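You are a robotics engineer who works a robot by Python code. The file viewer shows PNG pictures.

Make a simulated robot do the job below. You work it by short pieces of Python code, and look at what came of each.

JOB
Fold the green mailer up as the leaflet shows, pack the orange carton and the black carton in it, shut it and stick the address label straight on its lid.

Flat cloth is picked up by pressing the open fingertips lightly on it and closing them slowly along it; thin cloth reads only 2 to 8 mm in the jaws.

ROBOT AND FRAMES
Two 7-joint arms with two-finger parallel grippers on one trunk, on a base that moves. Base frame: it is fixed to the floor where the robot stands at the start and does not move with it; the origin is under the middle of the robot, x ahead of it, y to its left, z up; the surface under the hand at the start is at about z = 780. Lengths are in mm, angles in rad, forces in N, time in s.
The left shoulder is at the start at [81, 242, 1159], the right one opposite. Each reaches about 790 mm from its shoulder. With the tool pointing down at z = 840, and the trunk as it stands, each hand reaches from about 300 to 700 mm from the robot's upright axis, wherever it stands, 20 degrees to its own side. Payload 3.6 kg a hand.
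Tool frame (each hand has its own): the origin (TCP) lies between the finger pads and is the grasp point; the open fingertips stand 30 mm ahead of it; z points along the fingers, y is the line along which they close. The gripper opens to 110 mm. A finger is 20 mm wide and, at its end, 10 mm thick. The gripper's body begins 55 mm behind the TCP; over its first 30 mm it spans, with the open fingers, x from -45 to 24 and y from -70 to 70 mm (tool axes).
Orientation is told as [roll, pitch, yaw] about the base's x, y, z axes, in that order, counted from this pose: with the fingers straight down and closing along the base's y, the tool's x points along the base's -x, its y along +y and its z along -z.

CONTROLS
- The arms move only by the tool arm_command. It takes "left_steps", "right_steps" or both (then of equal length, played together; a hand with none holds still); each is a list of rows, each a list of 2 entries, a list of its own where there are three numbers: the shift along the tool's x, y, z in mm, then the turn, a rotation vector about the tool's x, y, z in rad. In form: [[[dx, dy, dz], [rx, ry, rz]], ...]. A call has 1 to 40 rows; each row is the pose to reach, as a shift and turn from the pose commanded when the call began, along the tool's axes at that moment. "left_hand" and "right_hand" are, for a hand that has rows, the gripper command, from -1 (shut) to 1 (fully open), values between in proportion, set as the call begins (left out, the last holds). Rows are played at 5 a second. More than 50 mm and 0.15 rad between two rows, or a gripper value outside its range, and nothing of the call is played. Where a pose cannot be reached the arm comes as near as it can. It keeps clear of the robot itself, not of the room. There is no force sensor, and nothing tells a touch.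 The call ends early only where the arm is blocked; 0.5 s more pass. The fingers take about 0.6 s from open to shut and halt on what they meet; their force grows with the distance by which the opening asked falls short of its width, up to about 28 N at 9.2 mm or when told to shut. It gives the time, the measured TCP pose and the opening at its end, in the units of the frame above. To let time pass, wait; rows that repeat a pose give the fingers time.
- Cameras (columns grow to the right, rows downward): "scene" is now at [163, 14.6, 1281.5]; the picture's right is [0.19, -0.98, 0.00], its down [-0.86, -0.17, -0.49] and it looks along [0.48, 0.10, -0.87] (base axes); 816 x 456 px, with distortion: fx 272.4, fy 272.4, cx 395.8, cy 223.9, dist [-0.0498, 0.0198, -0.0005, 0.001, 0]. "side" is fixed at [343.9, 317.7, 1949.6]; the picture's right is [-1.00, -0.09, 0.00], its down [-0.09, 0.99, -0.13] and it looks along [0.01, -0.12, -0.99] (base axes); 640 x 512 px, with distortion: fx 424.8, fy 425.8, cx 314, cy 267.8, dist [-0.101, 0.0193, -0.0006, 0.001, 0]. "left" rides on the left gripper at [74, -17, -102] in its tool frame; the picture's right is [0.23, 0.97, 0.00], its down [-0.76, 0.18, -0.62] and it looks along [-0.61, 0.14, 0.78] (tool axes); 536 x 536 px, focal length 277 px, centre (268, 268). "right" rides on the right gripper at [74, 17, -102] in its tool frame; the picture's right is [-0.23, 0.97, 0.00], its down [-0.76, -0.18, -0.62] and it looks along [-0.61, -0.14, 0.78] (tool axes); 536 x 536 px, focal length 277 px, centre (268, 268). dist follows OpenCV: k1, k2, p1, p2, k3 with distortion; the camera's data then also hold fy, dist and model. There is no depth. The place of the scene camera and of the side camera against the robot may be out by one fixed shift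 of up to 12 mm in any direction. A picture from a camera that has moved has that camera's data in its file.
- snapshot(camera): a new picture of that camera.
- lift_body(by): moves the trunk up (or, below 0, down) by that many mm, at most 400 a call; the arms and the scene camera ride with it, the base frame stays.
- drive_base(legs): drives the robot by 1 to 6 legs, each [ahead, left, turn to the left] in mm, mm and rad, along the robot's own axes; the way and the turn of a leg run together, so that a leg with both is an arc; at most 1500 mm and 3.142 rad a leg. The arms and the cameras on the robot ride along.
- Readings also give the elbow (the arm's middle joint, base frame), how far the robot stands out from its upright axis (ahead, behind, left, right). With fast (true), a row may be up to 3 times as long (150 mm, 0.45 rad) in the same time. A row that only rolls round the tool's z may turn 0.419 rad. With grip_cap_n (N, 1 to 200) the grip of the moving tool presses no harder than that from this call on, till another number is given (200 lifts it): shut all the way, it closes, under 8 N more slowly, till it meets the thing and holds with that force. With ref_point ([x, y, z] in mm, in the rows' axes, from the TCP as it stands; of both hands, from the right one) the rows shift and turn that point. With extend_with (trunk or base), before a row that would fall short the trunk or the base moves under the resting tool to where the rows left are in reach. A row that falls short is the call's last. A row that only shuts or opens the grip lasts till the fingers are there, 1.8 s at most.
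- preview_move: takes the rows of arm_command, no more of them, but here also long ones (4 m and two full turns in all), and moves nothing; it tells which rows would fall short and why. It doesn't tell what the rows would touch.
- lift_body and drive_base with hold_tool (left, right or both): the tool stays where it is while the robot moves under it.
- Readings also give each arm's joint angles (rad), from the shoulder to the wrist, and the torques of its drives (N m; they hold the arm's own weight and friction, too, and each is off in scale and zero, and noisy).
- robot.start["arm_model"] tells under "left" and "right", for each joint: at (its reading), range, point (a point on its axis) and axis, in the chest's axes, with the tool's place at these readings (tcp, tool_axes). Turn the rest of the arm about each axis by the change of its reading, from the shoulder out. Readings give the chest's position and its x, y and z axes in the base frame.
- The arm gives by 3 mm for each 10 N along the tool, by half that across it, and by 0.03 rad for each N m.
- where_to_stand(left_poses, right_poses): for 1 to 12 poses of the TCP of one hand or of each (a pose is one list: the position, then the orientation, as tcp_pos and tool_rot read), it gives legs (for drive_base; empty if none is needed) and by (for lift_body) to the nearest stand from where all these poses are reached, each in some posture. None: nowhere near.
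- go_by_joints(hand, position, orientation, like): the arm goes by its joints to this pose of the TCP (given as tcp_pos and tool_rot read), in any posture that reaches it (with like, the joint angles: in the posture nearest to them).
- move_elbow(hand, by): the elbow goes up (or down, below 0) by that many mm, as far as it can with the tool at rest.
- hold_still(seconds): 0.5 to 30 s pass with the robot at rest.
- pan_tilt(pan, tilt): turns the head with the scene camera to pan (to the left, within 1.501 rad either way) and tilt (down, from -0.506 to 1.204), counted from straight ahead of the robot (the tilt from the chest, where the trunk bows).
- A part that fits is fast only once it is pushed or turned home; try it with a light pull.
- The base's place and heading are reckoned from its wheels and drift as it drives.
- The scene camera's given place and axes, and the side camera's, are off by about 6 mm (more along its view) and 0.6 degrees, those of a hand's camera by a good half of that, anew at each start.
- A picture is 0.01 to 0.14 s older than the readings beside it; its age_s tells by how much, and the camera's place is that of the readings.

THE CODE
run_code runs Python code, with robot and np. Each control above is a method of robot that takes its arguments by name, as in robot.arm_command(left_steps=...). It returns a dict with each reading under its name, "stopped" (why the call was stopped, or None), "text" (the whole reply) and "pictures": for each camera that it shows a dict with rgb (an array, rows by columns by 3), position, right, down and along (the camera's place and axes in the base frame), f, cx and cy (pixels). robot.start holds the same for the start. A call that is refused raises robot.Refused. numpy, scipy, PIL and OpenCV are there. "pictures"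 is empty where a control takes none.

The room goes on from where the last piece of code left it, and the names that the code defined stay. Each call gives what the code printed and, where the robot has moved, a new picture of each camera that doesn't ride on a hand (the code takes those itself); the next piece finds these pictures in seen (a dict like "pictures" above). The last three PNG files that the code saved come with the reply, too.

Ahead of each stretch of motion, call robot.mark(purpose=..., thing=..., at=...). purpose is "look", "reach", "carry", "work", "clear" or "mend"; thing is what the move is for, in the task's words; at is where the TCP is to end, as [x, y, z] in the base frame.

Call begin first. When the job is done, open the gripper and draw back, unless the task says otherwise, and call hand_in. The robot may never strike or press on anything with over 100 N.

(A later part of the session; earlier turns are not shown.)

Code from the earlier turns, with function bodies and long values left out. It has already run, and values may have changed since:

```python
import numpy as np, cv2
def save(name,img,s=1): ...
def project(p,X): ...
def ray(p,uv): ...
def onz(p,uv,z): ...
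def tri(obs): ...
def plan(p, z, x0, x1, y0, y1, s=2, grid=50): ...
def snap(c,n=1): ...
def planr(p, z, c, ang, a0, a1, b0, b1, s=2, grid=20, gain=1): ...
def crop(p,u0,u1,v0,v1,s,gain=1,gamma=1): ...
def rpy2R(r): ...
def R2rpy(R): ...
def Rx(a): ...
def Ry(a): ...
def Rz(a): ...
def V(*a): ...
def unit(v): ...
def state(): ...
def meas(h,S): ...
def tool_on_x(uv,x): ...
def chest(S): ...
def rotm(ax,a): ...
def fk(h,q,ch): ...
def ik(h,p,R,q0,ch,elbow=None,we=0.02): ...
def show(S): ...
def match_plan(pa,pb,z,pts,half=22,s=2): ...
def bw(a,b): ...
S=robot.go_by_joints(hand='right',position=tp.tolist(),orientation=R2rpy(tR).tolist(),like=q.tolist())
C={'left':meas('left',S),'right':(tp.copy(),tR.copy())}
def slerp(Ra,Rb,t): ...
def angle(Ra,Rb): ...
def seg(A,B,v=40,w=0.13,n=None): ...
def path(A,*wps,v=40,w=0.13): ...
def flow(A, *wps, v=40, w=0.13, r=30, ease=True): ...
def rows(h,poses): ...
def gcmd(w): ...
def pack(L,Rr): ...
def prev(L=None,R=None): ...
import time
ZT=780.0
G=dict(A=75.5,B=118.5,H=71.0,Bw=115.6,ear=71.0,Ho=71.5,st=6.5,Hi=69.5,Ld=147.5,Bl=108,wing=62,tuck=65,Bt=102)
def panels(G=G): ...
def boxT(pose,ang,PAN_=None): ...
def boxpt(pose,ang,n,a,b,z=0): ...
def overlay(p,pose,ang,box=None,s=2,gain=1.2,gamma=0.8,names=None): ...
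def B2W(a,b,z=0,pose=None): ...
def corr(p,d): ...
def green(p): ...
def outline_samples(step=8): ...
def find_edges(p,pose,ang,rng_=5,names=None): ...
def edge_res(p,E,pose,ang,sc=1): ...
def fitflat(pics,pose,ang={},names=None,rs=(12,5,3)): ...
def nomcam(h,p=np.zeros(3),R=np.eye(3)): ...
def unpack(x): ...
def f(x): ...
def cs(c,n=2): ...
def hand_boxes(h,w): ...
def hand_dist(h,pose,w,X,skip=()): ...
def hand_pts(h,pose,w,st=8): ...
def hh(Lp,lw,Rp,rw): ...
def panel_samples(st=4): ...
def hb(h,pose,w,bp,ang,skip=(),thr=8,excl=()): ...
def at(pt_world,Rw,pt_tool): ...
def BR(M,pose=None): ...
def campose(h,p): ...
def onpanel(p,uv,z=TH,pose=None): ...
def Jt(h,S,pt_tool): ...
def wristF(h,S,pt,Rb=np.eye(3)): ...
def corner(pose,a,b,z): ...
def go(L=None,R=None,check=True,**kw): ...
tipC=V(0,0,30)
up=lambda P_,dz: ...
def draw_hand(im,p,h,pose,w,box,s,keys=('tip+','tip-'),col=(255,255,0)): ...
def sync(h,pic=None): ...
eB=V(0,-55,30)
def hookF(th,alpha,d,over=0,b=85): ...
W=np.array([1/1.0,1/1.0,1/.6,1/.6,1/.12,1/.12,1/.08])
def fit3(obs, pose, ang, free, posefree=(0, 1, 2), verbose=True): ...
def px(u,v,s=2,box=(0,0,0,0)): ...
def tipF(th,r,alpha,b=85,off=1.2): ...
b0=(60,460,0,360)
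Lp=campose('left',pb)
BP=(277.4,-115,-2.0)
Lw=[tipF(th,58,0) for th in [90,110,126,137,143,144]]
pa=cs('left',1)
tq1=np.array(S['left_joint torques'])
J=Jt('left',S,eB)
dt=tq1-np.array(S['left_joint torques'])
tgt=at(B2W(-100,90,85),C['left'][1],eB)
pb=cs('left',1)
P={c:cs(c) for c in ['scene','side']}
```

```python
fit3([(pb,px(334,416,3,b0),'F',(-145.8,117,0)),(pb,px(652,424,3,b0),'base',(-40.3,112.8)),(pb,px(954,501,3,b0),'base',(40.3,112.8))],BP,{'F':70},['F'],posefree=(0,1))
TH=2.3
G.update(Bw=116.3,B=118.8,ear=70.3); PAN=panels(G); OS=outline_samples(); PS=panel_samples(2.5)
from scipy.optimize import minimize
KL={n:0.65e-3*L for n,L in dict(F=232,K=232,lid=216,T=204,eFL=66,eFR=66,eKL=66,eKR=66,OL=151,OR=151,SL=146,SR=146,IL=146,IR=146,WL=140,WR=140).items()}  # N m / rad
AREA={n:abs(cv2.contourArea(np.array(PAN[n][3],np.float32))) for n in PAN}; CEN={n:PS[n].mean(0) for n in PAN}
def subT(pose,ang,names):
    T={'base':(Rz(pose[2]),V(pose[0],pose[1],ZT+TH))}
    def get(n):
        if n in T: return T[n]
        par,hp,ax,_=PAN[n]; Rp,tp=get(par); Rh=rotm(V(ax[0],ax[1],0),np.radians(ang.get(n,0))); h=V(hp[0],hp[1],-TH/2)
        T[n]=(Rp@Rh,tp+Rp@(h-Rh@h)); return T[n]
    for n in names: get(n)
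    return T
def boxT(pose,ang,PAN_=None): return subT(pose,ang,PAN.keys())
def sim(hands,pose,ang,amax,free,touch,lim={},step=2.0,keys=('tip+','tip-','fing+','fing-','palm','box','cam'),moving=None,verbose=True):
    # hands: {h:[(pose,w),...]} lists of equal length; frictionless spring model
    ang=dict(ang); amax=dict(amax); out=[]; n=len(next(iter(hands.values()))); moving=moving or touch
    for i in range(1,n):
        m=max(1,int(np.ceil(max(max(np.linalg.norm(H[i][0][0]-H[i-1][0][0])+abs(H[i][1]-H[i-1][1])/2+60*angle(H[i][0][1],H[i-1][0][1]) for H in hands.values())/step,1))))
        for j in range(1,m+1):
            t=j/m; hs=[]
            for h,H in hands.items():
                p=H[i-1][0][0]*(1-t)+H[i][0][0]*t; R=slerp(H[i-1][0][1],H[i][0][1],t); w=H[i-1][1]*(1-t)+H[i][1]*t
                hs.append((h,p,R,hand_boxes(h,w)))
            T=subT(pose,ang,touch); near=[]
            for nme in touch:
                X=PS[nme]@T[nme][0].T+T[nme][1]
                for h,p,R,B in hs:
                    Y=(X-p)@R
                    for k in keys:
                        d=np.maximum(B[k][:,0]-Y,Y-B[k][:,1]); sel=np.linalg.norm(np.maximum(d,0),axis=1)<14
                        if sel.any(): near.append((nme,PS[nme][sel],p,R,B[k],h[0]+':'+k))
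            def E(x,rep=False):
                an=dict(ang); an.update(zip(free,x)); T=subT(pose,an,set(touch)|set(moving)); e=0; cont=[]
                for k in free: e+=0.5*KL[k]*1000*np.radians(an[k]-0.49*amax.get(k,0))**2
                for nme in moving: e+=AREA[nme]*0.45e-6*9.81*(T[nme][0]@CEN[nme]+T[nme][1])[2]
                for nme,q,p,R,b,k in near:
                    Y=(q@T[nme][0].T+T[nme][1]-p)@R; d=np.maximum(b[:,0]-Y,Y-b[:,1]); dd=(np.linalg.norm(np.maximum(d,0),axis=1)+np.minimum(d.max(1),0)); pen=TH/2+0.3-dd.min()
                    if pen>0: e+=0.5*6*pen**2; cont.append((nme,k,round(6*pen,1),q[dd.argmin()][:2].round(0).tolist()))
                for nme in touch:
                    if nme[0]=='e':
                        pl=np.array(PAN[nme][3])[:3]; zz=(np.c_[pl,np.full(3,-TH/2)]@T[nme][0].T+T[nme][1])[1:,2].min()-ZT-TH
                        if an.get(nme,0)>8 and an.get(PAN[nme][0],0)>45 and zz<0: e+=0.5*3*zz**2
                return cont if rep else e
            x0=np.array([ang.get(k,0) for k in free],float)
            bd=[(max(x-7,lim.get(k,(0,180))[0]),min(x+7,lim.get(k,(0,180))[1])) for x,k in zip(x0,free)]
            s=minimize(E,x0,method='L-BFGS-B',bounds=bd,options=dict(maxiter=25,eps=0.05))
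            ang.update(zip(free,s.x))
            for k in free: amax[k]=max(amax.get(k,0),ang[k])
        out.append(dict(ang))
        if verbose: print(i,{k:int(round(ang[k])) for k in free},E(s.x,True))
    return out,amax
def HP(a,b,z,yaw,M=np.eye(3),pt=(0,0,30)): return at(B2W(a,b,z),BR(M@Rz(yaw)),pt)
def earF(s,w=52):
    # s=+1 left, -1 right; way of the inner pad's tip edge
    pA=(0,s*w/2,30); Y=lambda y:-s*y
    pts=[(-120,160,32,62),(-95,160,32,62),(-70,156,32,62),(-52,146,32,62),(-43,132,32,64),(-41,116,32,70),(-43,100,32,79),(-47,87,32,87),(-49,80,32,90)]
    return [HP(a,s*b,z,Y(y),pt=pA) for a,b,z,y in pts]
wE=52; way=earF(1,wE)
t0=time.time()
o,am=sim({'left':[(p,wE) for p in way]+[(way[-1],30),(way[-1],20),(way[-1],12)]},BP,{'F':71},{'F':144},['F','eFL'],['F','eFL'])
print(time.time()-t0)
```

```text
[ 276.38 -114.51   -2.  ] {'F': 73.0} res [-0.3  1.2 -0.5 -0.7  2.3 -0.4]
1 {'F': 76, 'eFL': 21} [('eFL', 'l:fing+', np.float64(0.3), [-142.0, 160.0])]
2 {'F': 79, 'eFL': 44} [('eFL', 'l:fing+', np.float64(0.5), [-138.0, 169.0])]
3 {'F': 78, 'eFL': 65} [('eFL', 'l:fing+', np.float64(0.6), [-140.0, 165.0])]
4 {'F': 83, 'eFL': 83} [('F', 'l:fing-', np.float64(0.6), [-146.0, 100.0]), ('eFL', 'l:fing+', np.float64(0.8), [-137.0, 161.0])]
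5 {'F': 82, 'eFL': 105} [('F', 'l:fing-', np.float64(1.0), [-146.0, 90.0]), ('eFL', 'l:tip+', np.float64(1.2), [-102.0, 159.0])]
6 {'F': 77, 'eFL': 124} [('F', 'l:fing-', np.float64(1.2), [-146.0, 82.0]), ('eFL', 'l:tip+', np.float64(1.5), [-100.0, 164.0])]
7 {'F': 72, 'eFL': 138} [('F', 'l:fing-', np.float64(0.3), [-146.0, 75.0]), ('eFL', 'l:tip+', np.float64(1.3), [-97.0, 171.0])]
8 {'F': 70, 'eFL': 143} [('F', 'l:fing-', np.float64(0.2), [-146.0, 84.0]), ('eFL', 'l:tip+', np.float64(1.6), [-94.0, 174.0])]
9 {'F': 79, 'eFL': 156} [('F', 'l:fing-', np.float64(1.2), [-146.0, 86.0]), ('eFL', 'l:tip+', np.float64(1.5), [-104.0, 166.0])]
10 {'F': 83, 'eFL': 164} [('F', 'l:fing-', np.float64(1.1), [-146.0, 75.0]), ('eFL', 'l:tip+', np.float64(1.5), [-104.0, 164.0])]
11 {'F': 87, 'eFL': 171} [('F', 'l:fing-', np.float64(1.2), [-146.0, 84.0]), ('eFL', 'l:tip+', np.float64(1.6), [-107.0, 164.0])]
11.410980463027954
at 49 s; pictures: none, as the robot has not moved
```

```python
sync('left',pb)
def earF(s,w=52):
    pA=(0,s*w/2,30); Y=lambda y:-s*y
    pts=[(-127,160,34,64),(-98,160,32,62),(-72,156,32,62),(-53,146,32,62),(-44,132,32,64),(-42,116,32,70),(-44,101,32,79),(-48,90,32,87),(-50,84,32,90)]
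    return [HP(a,s*b,z,Y(y),pt=pA) for a,b,z,y in pts]
way=earF(1,wE)
Lw=flow(C['left'],HP(-125,155,90,-68,pt=(0,wE/2,30)),way[0],v=38,r=14)
ANG={'F':73}
for p in Lw: print(hb('left',p,wE,BP,ANG,thr=6),end=' ')
robot.mark(purpose='reach',thing='front left ear of the green mailer',at=way[0][0].tolist())
go(Lw,lw=wE)
robot.mark(purpose='work',thing='front left ear of the green mailer',at=way[-1][0].tolist())
go(way[1:])
pa=cs('left',1)
save('a.png',overlay(pa,BP,{'F':72,'eFL':142},(60,460,0,360),3,names=['F','eFL','base']))
```

```text
sync left [-0.15  0.54 -0.63] [ 0.   -0.21  0.21]
[] [] [] [] [] [] left cmd [132.31  38.76 844.  ] err [ 0.89 -1.36 -0.5 ] rot err [ 0.23  0.04 -0.29] w 51.8 q [ 1.1   0.78 -1.44  2.42  1.74 -2.09  1.13] tq [ 9.92  1.79  3.77  4.23 -0.03  0.06 -0.04]
Traceback (most recent call last):
  File "code41", line 14, in <module>
    go(way[1:])
    ~~^^^^^^^^^
  File "code29", line 10, in go
    return _go(L,R,**kw)
  File "code11", line 62, in go
    S=robot.arm_command(**kw,**extra)
Refused: row 6 steps farther than a row can; nothing moved
at 51 s; pictures: scene, side
```

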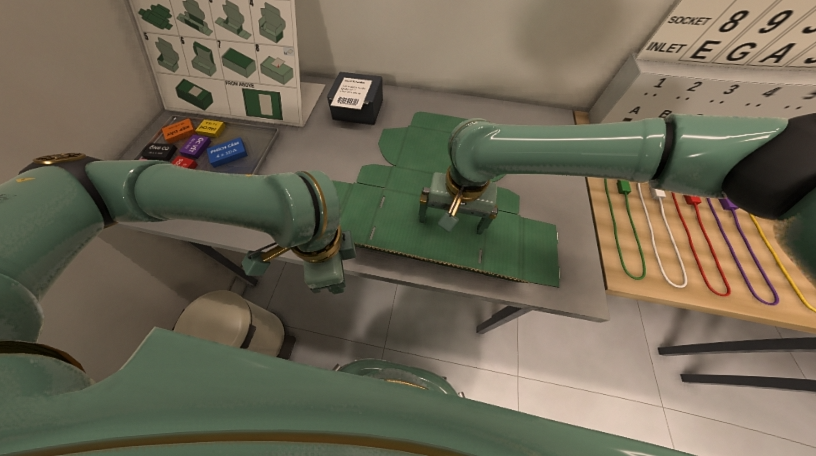

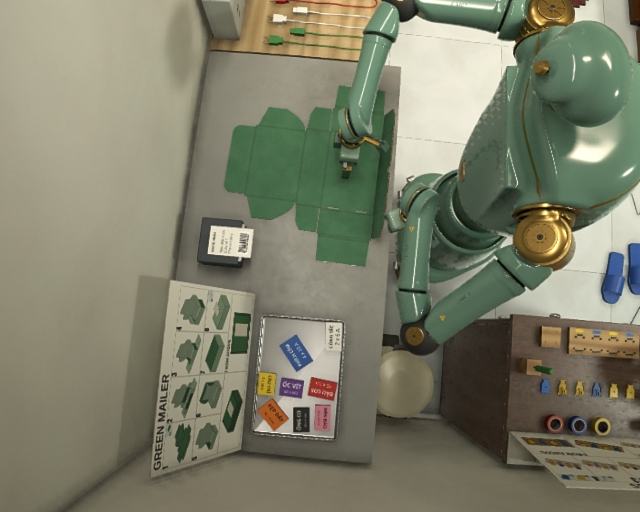

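```python
go(flow(C['left'],*way[1:],v=20,w=0.12,r=4))
pa=cs('left',1)
save('a.png',overlay(pa,BP,{'F':72,'eFL':142},(60,460,0,360),3,names=['F','eFL','base']))
```

```text
left cmd [204.38 -28.4  842.  ] err [ 4.62 48.3   2.4 ] rot err [ 1.07  0.52 27.95] w 51.8 q [ 1.17  0.67 -1.37  2.14  1.81 -2.07  0.99] tq [12.33  1.3   4.43  4.34 -0.12  0.14  0.01]
STOPPED stopped in row 6 (right hand): the arm was blocked; the commanded pose is now the measured one time_s: 52.4
left_tcp_pos: [209.0, 19.9, 844.4]
left_tool_rot: [-0.005, 0.02, -1.118]
left_width: 51.8
left_joint angles: [1.168, 0.665, -1.37, 2.14, 1.815, -2.073, 0.995]
left_joint torques: [12.33, 1.3, 4.43, 4.34, -0.12, 0.14, 0.01]
left_elbow: [136.4, 298.5, 1019.8]
right_tcp_pos: [299.6, -160.8, 813.3]
right_tool_rot: [0.013, -0.013, -0.039]
right_width: 109.9
right_joint angles: [1.607, 0.297, -1.894, 1.627, 1.806, -1.422, 1.829]
right_joint torques: [14.02, -1.34, 5.97, -0.24, 0.03, 0.05, 0.03]
right_elbow: [218.4, -422.8, 1109.2]
left joints allow a turn about the tool's z of: [4.189, 
Traceback (most recent call last):
  File "code42", line 2, in <module>
    go(flow(C['left'],*way[1:],v=20,w=0.12,r=4))
    ~~^^^^^^^^^^^^^^^^^^^^^^^^^^^^^^^^^^^^^^^^^^
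  File "code29", line 10, in go
    return _go(L,R,**kw)
  File "code11", line 69, in go
    print('STOPPED',S['stopped'],S['text'][:600]); raise RuntimeError('stopped')
                                                   ^^^^^^^^^^^^^^^^^^^^^^^^^^^^^
RuntimeError: stopped
at 52 s; pictures: scene, side
```

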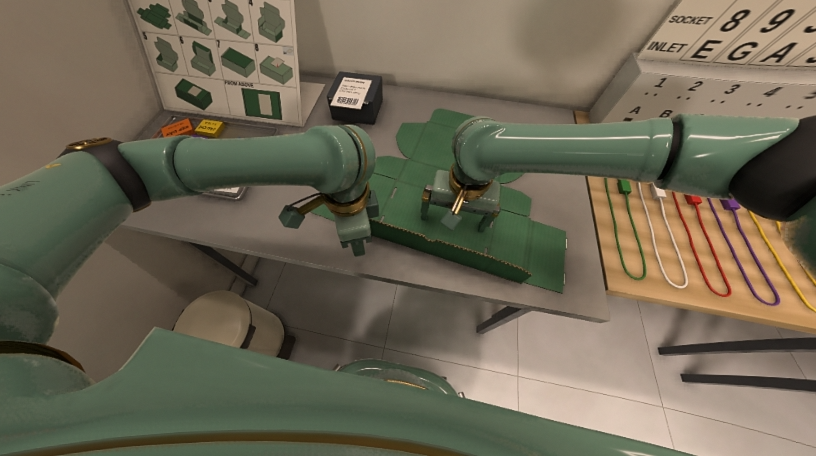

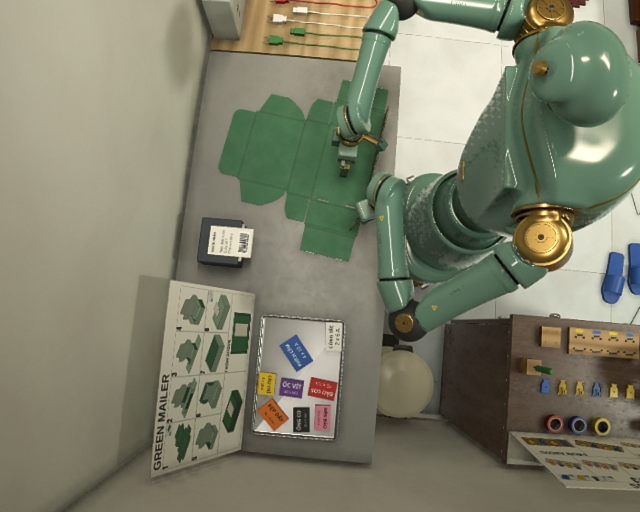

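```python
C['left']=meas('left',S); C['right']=meas('right',S)
P={c:cs(c) for c in ['scene','side','left','right']}
r=fitflat([P['scene'],P['side']],(295,-120,-10),names=['T','WL','WR','IL','IR','eKL','eKR'],rs=(20,12,5,3)); print(r); BP=tuple(r[0])
save('a.png',overlay(P['left'],BP,{'F':95,'eFL':10},None,2,names=['F','eFL','base']))
save('b.png',overlay(P['scene'],BP,{'F':95,'eFL':10},(280,600,90,340),4))
save('c.png',crop(P['right'],0,536,0,536,1.6))
```

```text
(array([ 296.22, -129.16,   -8.37]), [89, 131], 0.31598769490654993)
at 53 s; pictures: a.png, b.png, c.png
```

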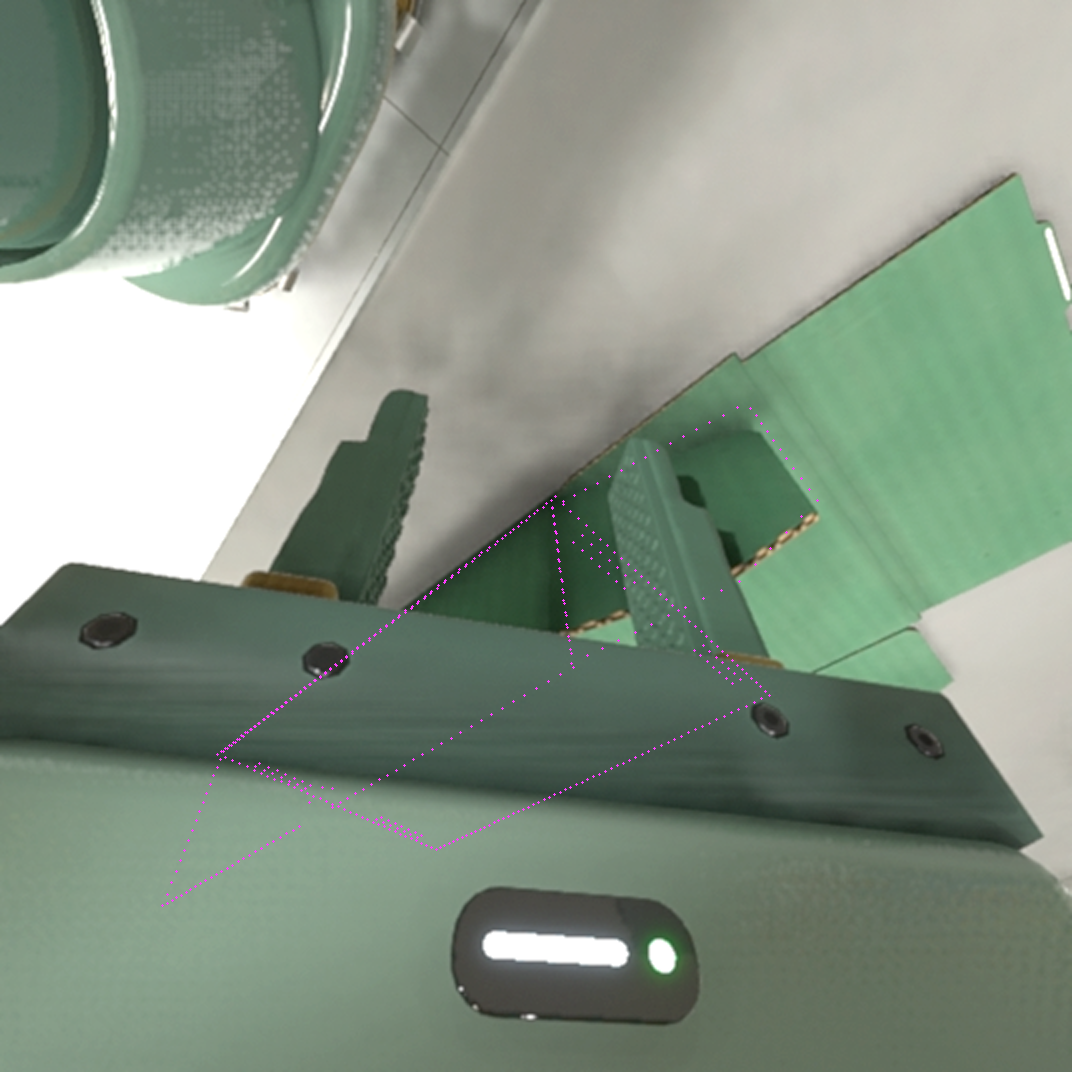

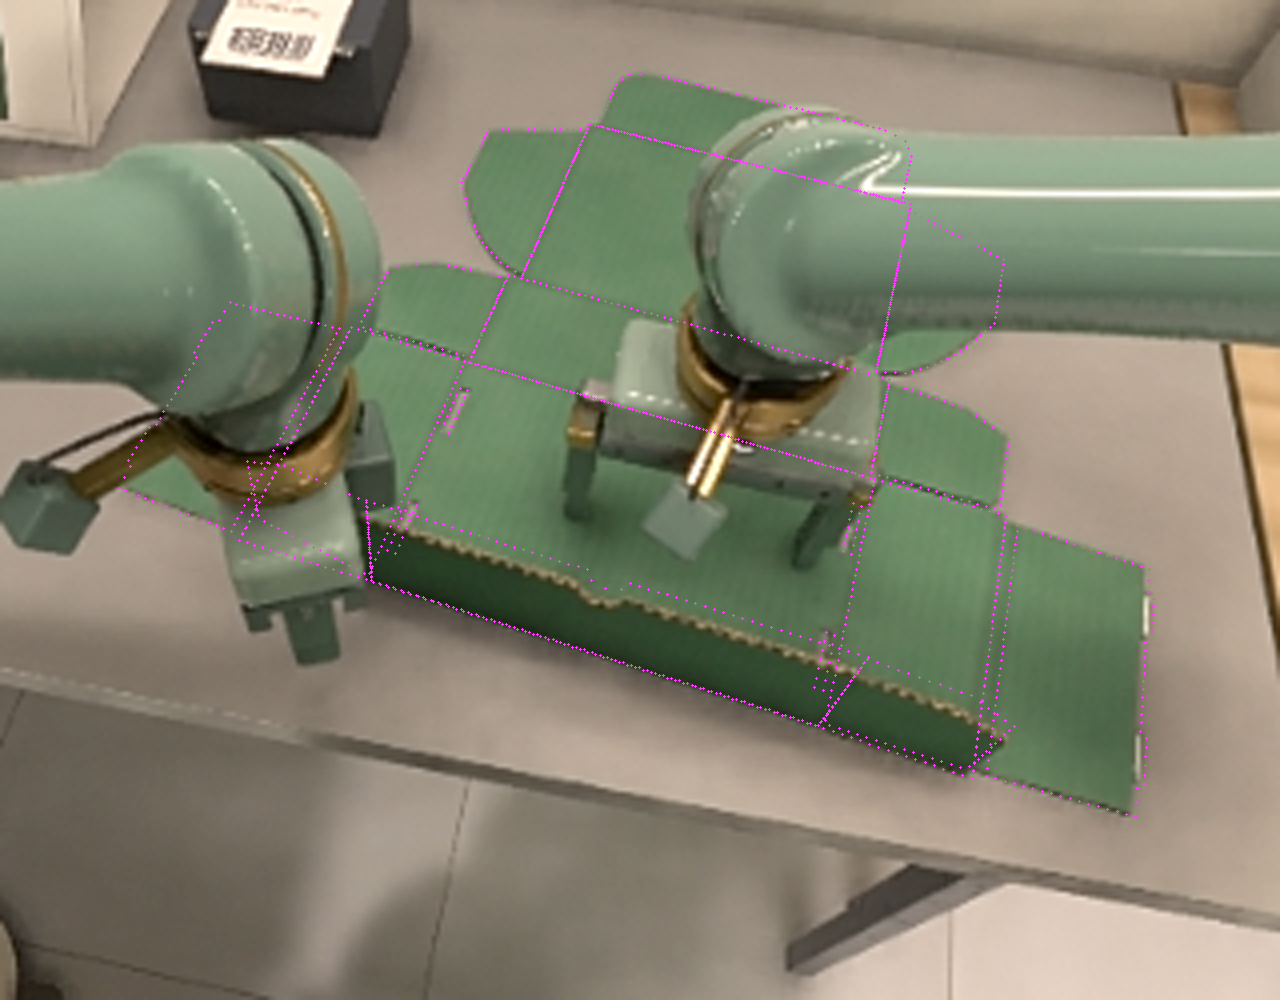

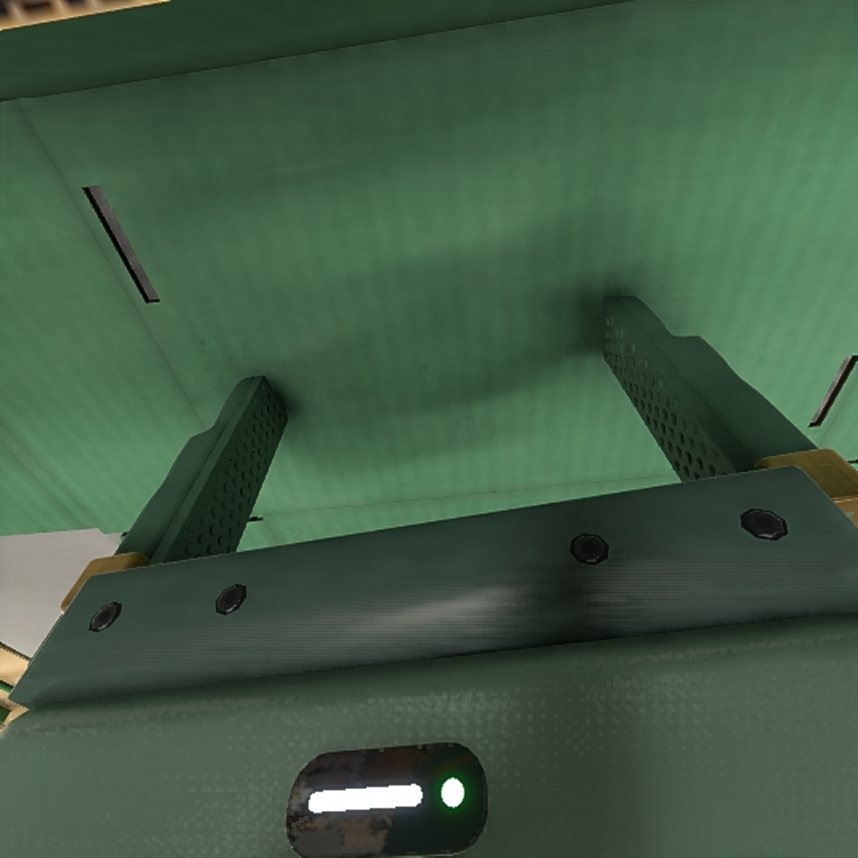

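```python
import inspect
MY=dict()  # constant loading moments (N m) for virgin creases
src='''
def crease_E(k,th,amax):
    if k in MY:
        k0=MY[k]/np.radians(8); t=np.radians(th); t0=np.radians(8)
        return 1000*(0.5*k0*t*t if t<t0 else 0.5*k0*t0*t0+MY[k]*(t-t0))
    return 0.5*KL[k]*1000*np.radians(th-0.49*amax.get(k,0))**2
'''
exec(src)
def sim(hands,pose,ang,amax,free,touch,lim={},step=2.0,keys=('tip+','tip-','fing+','fing-','palm','box','cam'),moving=None,verbose=True):
    ang=dict(ang); amax=dict(amax); out=[]; n=len(next(iter(hands.values()))); moving=moving or touch
    for i in range(1,n):
        m=max(1,int(np.ceil(max(max(np.linalg.norm(H[i][0][0]-H[i-1][0][0])+abs(H[i][1]-H[i-1][1])/2+60*angle(H[i][0][1],H[i-1][0][1]) for H in hands.values())/step,1))))
        for j in range(1,m+1):
            t=j/m; hs=[]
            for h,H in hands.items():
                p=H[i-1][0][0]*(1-t)+H[i][0][0]*t; R=slerp(H[i-1][0][1],H[i][0][1],t); w=H[i-1][1]*(1-t)+H[i][1]*t
                hs.append((h,p,R,hand_boxes(h,w)))
            T=subT(pose,ang,touch); near=[]
            for nme in touch:
                X=PS[nme]@T[nme][0].T+T[nme][1]
                for h,p,R,B in hs:
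                    Y=(X-p)@R
                    for k in keys:
                        d=np.maximum(B[k][:,0]-Y,Y-B[k][:,1]); sel=np.linalg.norm(np.maximum(d,0),axis=1)<14
                        if sel.any(): near.append((nme,PS[nme][sel],p,R,B[k],h[0]+':'+k))
            def E(x,rep=False):
                an=dict(ang); an.update(zip(free,x)); T=subT(pose,an,set(touch)|set(moving)); e=0; cont=[]
                for k in free: e+=crease_E(k,an[k],amax)
                for nme in moving: e+=AREA[nme]*0.45e-6*9.81*(T[nme][0]@CEN[nme]+T[nme][1])[2]
                for nme,q,p,R,b,k in near:
                    Y=(q@T[nme][0].T+T[nme][1]-p)@R; d=np.maximum(b[:,0]-Y,Y-b[:,1]); dd=(np.linalg.norm(np.maximum(d,0),axis=1)+np.minimum(d.max(1),0)); pen=TH/2+0.3-dd.min()
                    if pen>0: e+=0.5*6*pen**2; cont.append((nme,k,round(float(6*pen),1),q[dd.argmin()][:2].round(0).tolist()))
                for nme in touch:
                    if nme[0]=='e':
                        pl=np.array(PAN[nme][3])[:3]; zz=(np.c_[pl,np.full(3,-TH/2)]@T[nme][0].T+T[nme][1])[1:,2].min()-ZT-TH
                        if an.get(nme,0)>8 and an.get(PAN[nme][0],0)>45 and zz<0: e+=0.5*3*zz**2; cont.append((nme,'FOOT',round(float(-3*zz),1)))
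                return cont if rep else e
            x0=np.array([ang.get(k,0) for k in free],float)
            bd=[(max(x-7,lim.get(k,(0,180))[0]),min(x+7,lim.get(k,(0,180))[1])) for x,k in zip(x0,free)]
            s=minimize(E,x0,method='L-BFGS-B',bounds=bd,options=dict(maxiter=25,eps=0.05))
            ang.update(zip(free,s.x))
            for k in free: amax[k]=max(amax.get(k,0),ang[k])
        out.append(dict(ang))
        if verbose: print(i,{k:int(round(ang[k])) for k in free},E(s.x,True))
    return out,amax
def WP(n,s_b,hgt,yaw,la,lb,side,w,wall=73):
    # pose from the leaning front wall's frame: n inward of the wall, b, height along the wall; lean la (out), lb (to its own side)
    Mw=Ry(-(90-wall)); pos=V(-75.5,0,1.2)+Mw@V(n,side*s_b,hgt)
    return at(B2W(*pos),BR(Mw@Ry(-la)@Rx(-side*lb)@Rz(-side*yaw)),(0,side*w/2,30))
def earF(s,w=52):
    pts=[(-24,167,14,66,12,3),(-6,167,14,66,12,4),(14,162,14,64,12,7),(30,150,14,62,10,10),(40,134,14,62,7,10),(42,116,14,68,3,9),(38,100,15,77,-3,5),(33,88,17,86,-8,1),(29,82,20,90,-11,0)]
    return [WP(*p,s,w) for p in pts]
MY={'eFL':0.09}
way=earF(1,wE)
o,am=sim({'left':[(p,wE) for p in way]+[(way[-1],30),(way[-1],20),(way[-1],12)]},BP,{'F':73},{'F':144},['F','eFL'],['F','eFL'])
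print([ (Rz(-BP[2])@(p[0]-V(BP[0],BP[1],ZT))).round(0) for p in way])
Rhold=up(C['right'],-9)
print([hh(p,wE,Rhold,110) for p in way])
```

```text
1 {'F': 80, 'eFL': 6} [('eFL', 'l:tip+', 2.2, [-94.0, 161.0])]
2 {'F': 86, 'eFL': 28} [('eFL', 'l:tip+', 3.1, [-97.0, 161.0])]
3 {'F': 89, 'eFL': 52} [('eFL', 'l:tip+', 2.6, [-102.0, 161.0])]
4 {'F': 71, 'eFL': 79} [('F', 'l:tip-', 2.2, [-91.0, 101.0]), ('eFL', 'l:tip+', 3.4, [-92.0, 164.0])]
5 {'F': 70, 'eFL': 103} [('F', 'l:fing-', 0.4, [-146.0, 96.0]), ('eFL', 'l:tip+', 2.0, [-90.0, 164.0])]
6 {'F': 69, 'eFL': 122} [('eFL', 'l:tip+', 2.7, [-90.0, 166.0])]
7 {'F': 71, 'eFL': 138} [('eFL', 'l:tip+', 2.8, [-92.0, 169.0])]
8 {'F': 67, 'eFL': 145} [('eFL', 'l:tip+', 2.7, [-92.0, 171.0])]
9 {'F': 72, 'eFL': 158} [('F', 'l:fing-', 0.8, [-146.0, 73.0]), ('eFL', 'l:tip+', 2.2, [-97.0, 164.0])]
10 {'F': 76, 'eFL': 166} [('F', 'l:fing-', 1.2, [-146.0, 73.0]), ('eFL', 'l:tip+', 2.2, [-100.0, 161.0])]
11 {'F': 79, 'eFL': 173} [('F', 'l:fing-', 1.3, [-146.0, 82.0]), ('eFL', 'l:tip+', 2.0, [-102.0, 161.0])]
[array([-138.,  158.,   23.]), array([-121.,  159.,   28.]), array([-102.,  154.,   35.]), array([-86., 143.,  41.]), array([-75., 127.,  46.]), array([-73., 111.,  48.]), array([-75.,  97.,  50.]), array([-79.,  87.,  53.]), array([-83.,  82.,  56.])]
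[(139.3, 'cam'), (133.7, 'cam'), (123.7, 'car+'), (107.4, 'car+'), (86.8, 'car+'), (66.9, 'car+'), (50.1, 'palm'), (36.3, 'car+'), (28.7, 'car+')]
at 53 s; pictures: none, as the robot has not moved
```

```python
pl=P['left']
po,an=fit3([(pl,px(570,634),'F',(-145.8,116,-1.1)),(pl,px(817,517),'eFL',(-128.5,186.6,-1.1)),(pl,px(735,354),'OL',(-76.5,190.3)),(pl,px(1016,175),'IL',(-69.5,266.3)),(pl,px(921,620),'OL',(76.5,190.3))],BP,{'F':88,'eFL':17},['F','eFL'])
ANG={'F':an['F'],'eFL':an['eFL']}
def pinchF(side,b,wall,hgt=26,lean=15,dz=0):
    Mw=Ry(-(90-wall)); pos=V(-75.5,0,1.15+dz)+Mw@V(0,b,hgt)
    return at(B2W(*pos),BR(Mw@Rx(-side*lean)@Rz(-side*90)),tipC)
g=pinchF(-1,-22,ANG['F'])
Rw=flow(C['right'],up(C['right'],40),pinchF(-1,-32,ANG['F'],92),pinchF(-1,-30,ANG['F'],66),g,v=36,w=0.14,r=16)
for p in Rw: print(hb('right',p,40,BP,ANG,thr=6),hh(C['left'],wE,p,40),end=' ')
print(len(Rw)); prev(R=Rw)
```

```text
[ 293.64 -130.34   -9.07] {'F': 96.2, 'eFL': 14.9} res [-1.1 16.7  0.6 -0.1 -1.2  1.3  4.4 -2.7 -0.3  3.1]
[] (87.9, 'cam') [] (89.4, 'palm') [] (88.4, 'palm') [] (89.4, 'palm') [] (87.8, 'palm') [] (84.0, 'palm') [('F', 'tip+', 5.6)] (82.0, 'palm') [('F', 'tip+', 4.8)] (83.6, 'palm') [] (89.0, 'palm') [] (94.4, 'box') [] (94.7, 'box') [] (92.6, 'box') [] (86.8, 'box') [] (84.0, 'box') 14
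PREVIEW 0 14 every row is in reach
at 53 s; pictures: scene, side
```

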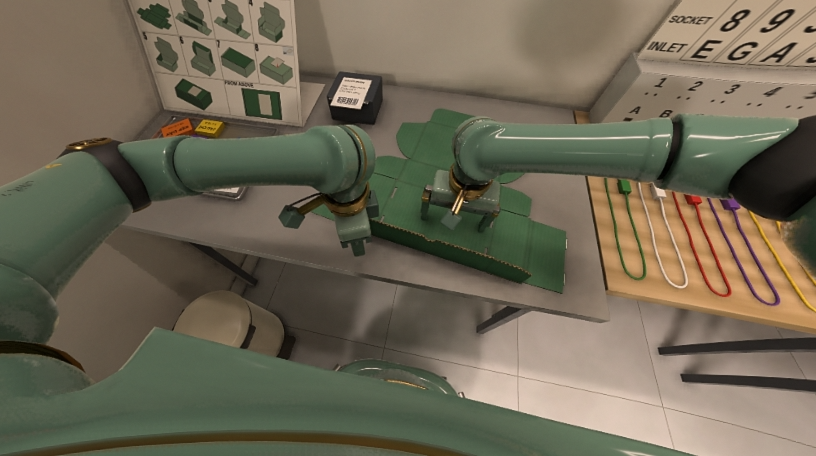

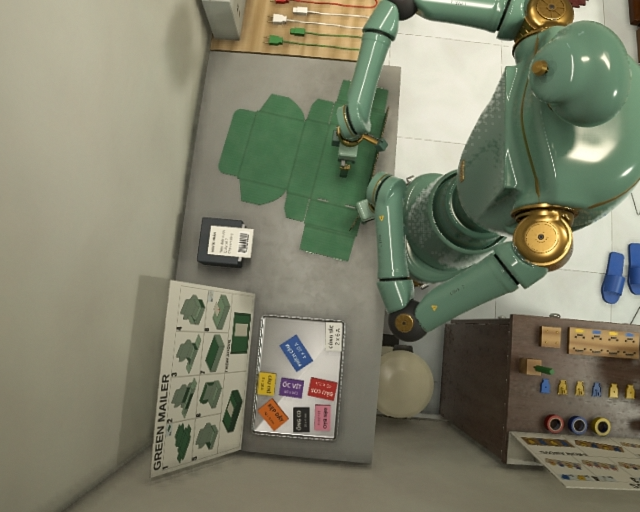

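```python
WA=78
def earF(s,w=52,wall=WA):
    pts=[(-24,162,36,66),(-8,162,36,66),(12,158,36,64),(28,147,36,62),(37,133,36,62),(39,116,35,68),(36,101,34,77),(31,90,32,86),(26,84,30,90)]
    return [WP('',b,hgt,y,0,0,s,w,wall) if False else WP(n,b,hgt,y,0,0,s,w,wall) for n,b,hgt,y in pts]
way=earF(1,wE)
pre=pinchF(-1,-30,WA,80)
Rw=flow(C['right'],up(C['right'],50),pinchF(-1,-32,88,98),pre,v=36,w=0.145,r=16)
Lw=seg(C['left'],way[0],n=3)
print([ (hb('right',p,40,BP,{'F':75},thr=6)) for p in Rw], hb('left',way[0],wE,BP,{'F':73,'eFL':5},thr=10))
robot.mark(purpose='mend',thing='front wall of the green mailer',at=pinchF(-1,-22,WA)[0].tolist())
go(Lw,[C['right']]*2+Rw,rw=44)
P={c:cs(c) for c in ['scene','side','left','right']}
r=fitflat([P['scene'],P['side']],BP,names=['T','WL','WR','IL','IR','eKL','eKR']); print(r); BP=tuple(r[0])
save('a.png',np.hstack([overlay(P['left'],BP,{'F':75,'eFL':5},(60,460,0,360),2),overlay(P['right'],BP,{'F':75},(60,460,0,360),2)]))
```

```text
[[], [], [], [], [], [], [], [], [], [], [], [], [], []] [('eFL', 'fing+', 3.2)]
left cmd [183.77  40.43 835.83] err [-0.67 -0.33 -2.33] rot err [-0.24 -0.08 -0.28] w 51.8 q [ 1.    0.8  -1.36  2.38  1.43 -2.    0.83] tq [10.65  2.39  3.43  5.15 -0.05 -0.17  0.01]
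right cmd [ 193.61 -152.24  887.75] err [0.29 1.94 0.15] rot err [0.47 0.1  0.01] w 43.9 q [ 1.61  0.49 -1.8   2.3   1.42 -1.52  0.9 ] tq [12.19 -0.3   6.4   0.78 -0.24 -0.03  0.03]
(array([ 301.52, -114.87,  -10.87]), [96, 135], 0.2330031904394807)
at 57 s; pictures: scene, side, a.png
```

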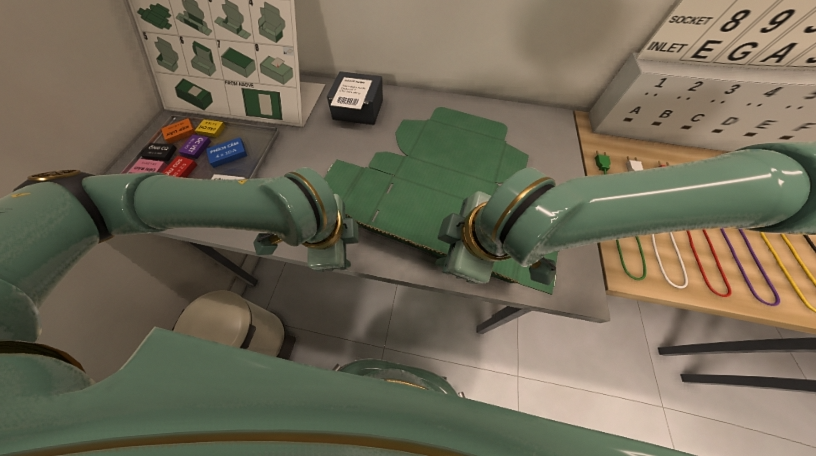

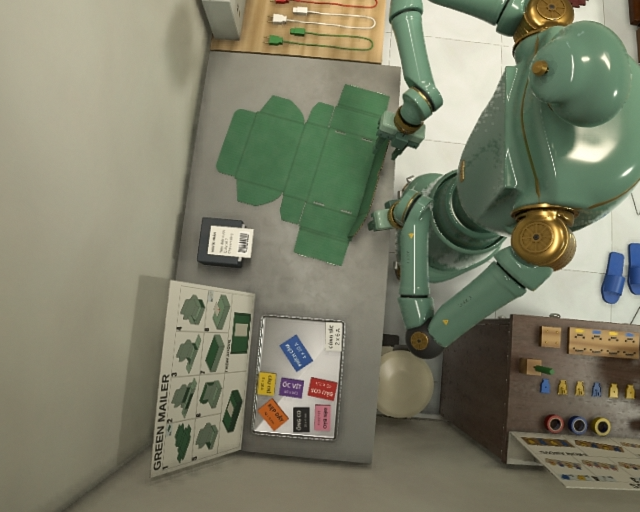

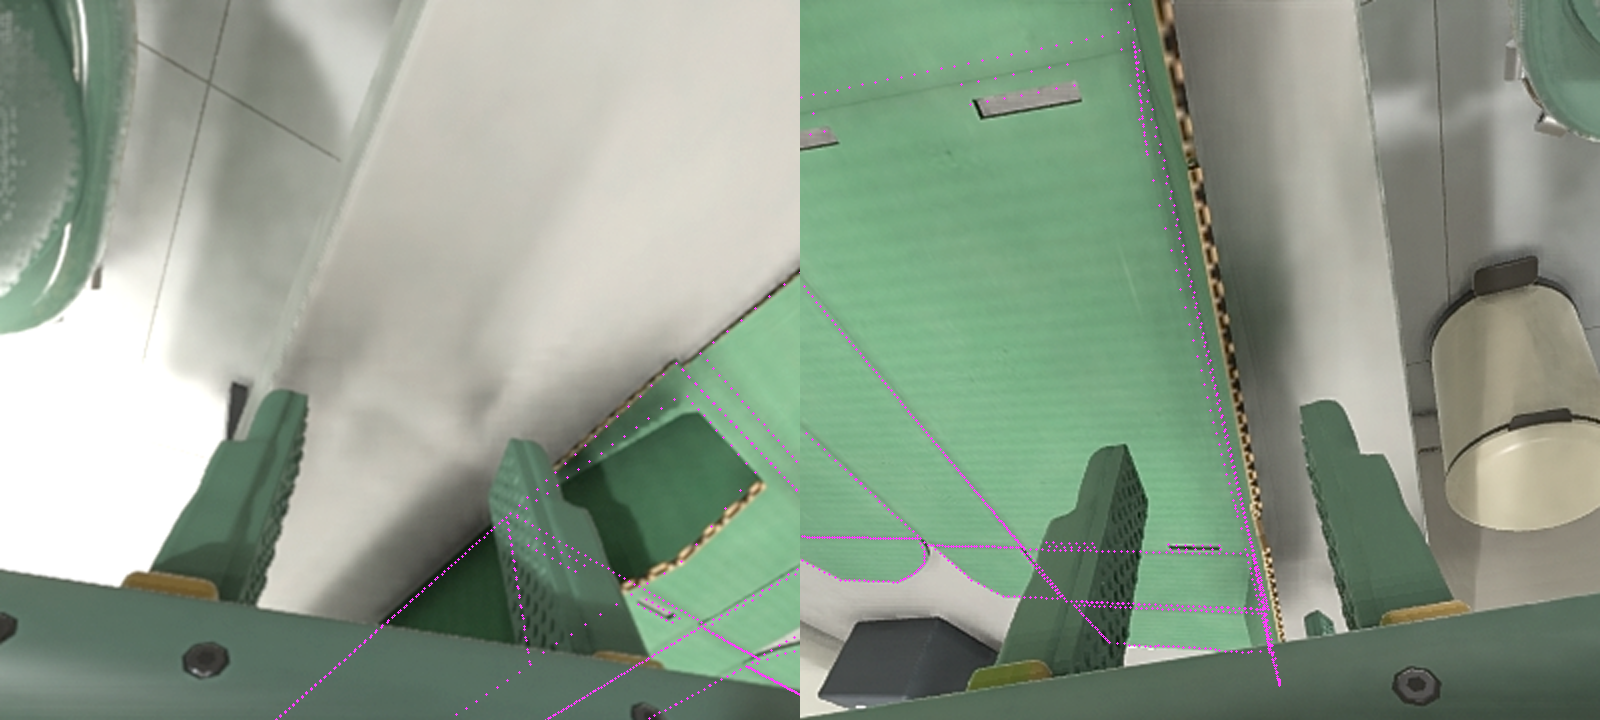

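```python
HIST=[]
_cs=cs
def cs(c,n=2):
    p=_cs(c,n); HIST.append((S['time_s'],c,p)); return p
pr=P['right']; pl=P['left']
print(fitflat([P['scene']],BP,names=['T','WL','WR','IL','IR','eKL','eKR']),fitflat([P['side']],BP,names=['T','WL','WR','IL','IR','eKL','eKR']),fitflat([pr],BP,names=['T','WL','WR','IL','IR','eKL','eKR']))
save('a.png',planr(pr,782.3,BP[:2],np.radians(BP[2]),-110,110,-200,200,3.6,gain=1.2))
save('b.png',planr(pl,782.3,BP[:2],np.radians(BP[2]),-110,110,80,290,4,gain=1.2))
```

```text
(array([ 301.96, -114.93,  -10.88]), [96], 0.3126660553475935) (array([ 301.27, -114.7 ,  -10.91]), [135], 0.21856917523749328) (array([ 300.75, -117.63,  -10.03]), [44], 0.4140504172707498)
at 57 s; pictures: a.png, b.png
```

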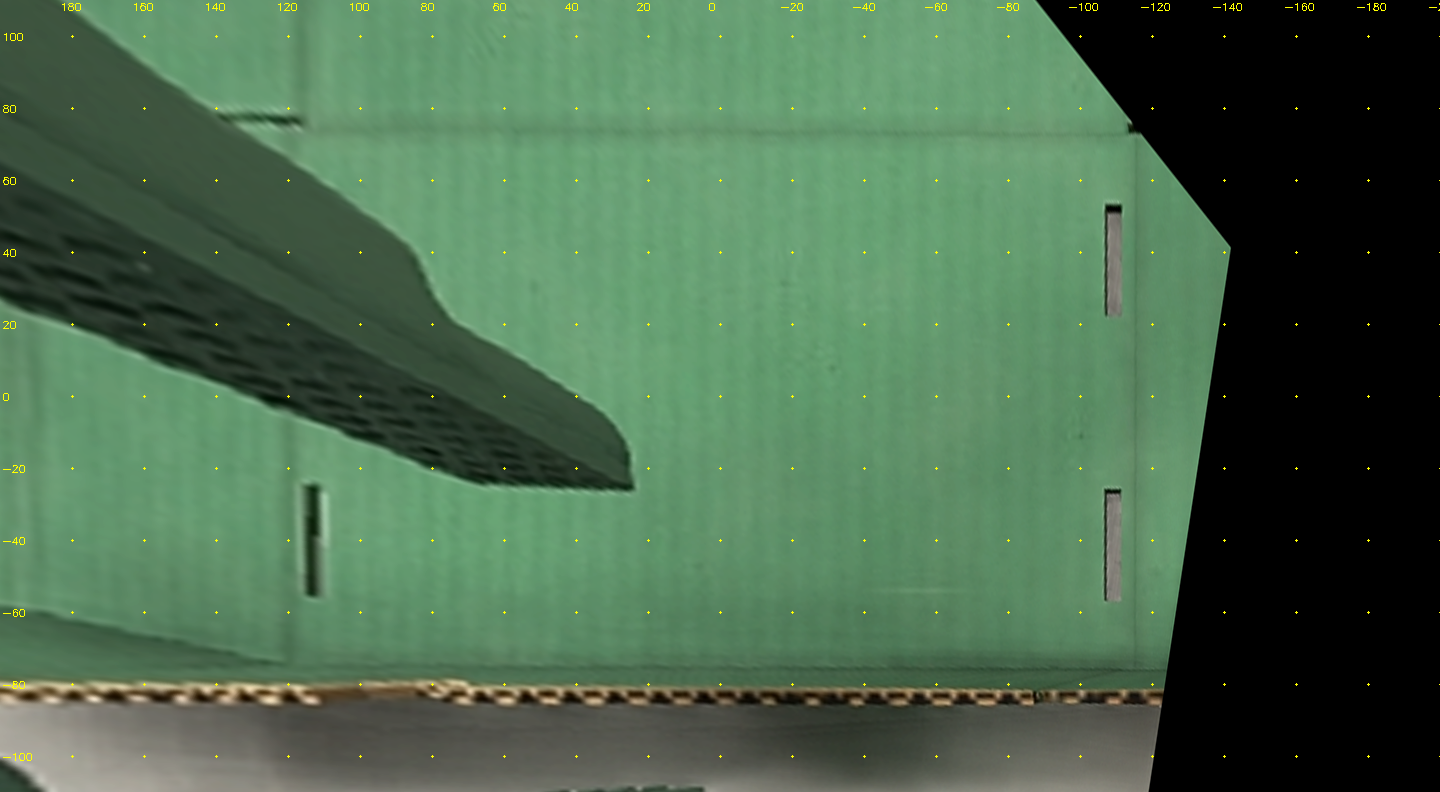

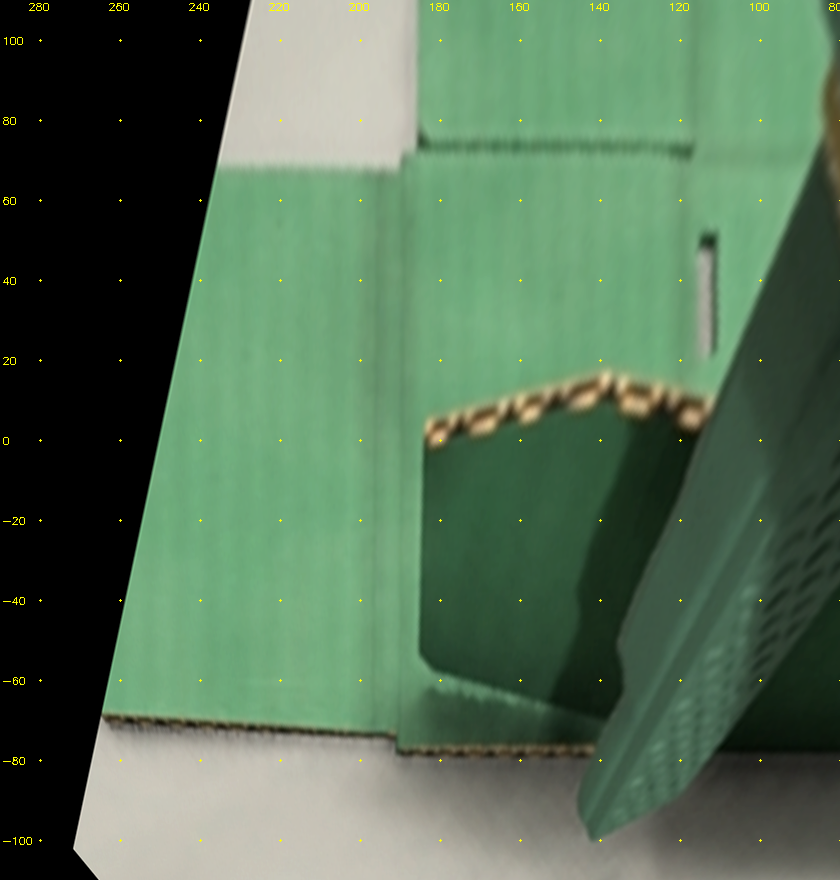

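```python
G.update(A=75.2,B=118.3,Bw=115.8); PAN=panels(G); OS=outline_samples(); PS=panel_samples(2.5); CEN={n:PS[n].mean(0) for n in PAN}
BP=(301,-114.5,-10.7)
sync('right',pr); sync('left',pl)
WA=75
g=pinchF(-1,-22,73)
robot.mark(purpose='reach',thing='front wall of the green mailer',at=g[0].tolist())
go(R=flow(C['right'],pinchF(-1,-30,73,66),g,v=24,r=6))
go(R=[g],rw=0)
BP0=BP; BP=(305,-115,0)
way=earF(1,wE,WA); way[0]=WP(-20,162,36,66,0,0,1,wE,WA)
robot.mark(purpose='carry',thing='green mailer',at=pinchF(-1,-22,WA,dz=-3)[0].tolist())
Rw=seg(C['right'],pinchF(-1,-22,WA),n=4)+[pinchF(-1,-22,WA,dz=-4)]
Lw=seg(C['left'],way[0],n=4)
go(Lw,Rw)
P={c:cs(c) for c in ['scene','side','left','right']}
r=fitflat([P['scene'],P['side']],BP,names=['T','WL','WR','IL','IR','eKL','eKR']); print(r)
save('a.png',np.hstack([overlay(P['left'],BP,{'F':75,'eFL':13},(60,460,0,360),2),overlay(P['right'],BP,{'F':75},(60,460,0,360),2)]))
```

```text
sync right [-0.41  1.63 -0.6 ] [ 0.42  0.11 -0.01]
sync left [-0.87  0.05 -2.06] [-0.28  0.   -0.3 ]
right cmd [ 205.49 -126.74  833.73] err [ 0.21 -2.56 -0.83] rot err [-0.18 -0.01 -0.13] w 43.9 q [ 1.49  0.37 -1.88  2.17  1.21 -1.56  1.  ] tq [12.07 -1.13  6.4   1.92 -0.42 -0.16  0.04]
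right cmd [ 205.49 -126.74  833.73] err [ 0.51 -2.56 -0.43] rot err [-0.18 -0.01 -0.13] w 2.7 q [ 1.49  0.37 -1.88  2.17  1.21 -1.56  1.  ] tq [11.79 -1.04  5.82  1.8  -0.2  -0.08  0.03]
left cmd [170.16  36.42 833.63] err [0.44 1.58 0.67] rot err [ 0.06 -0.22 -0.23] w 51.8 q [ 0.99  0.77 -1.42  2.43  1.39 -2.11  1.1 ] tq [ 9.5   1.82  3.2   5.36 -0.12 -0.16 -0.02]
right cmd [ 215.27 -144.76  830.25] err [ 0.03 -2.04  5.05] rot err [-0.06 -0.47 -0.12] w 2.7 q [ 1.51  0.48 -1.88  2.17  1.21 -1.38  0.66] tq [10.66 -0.32  4.14  0.45  0.07 -0.19 -0.03]
(array([ 304.96, -115.16,   -0.06]), [106, 138], 0.23212969348409584)
at 60 s; pictures: scene, side, a.png
```

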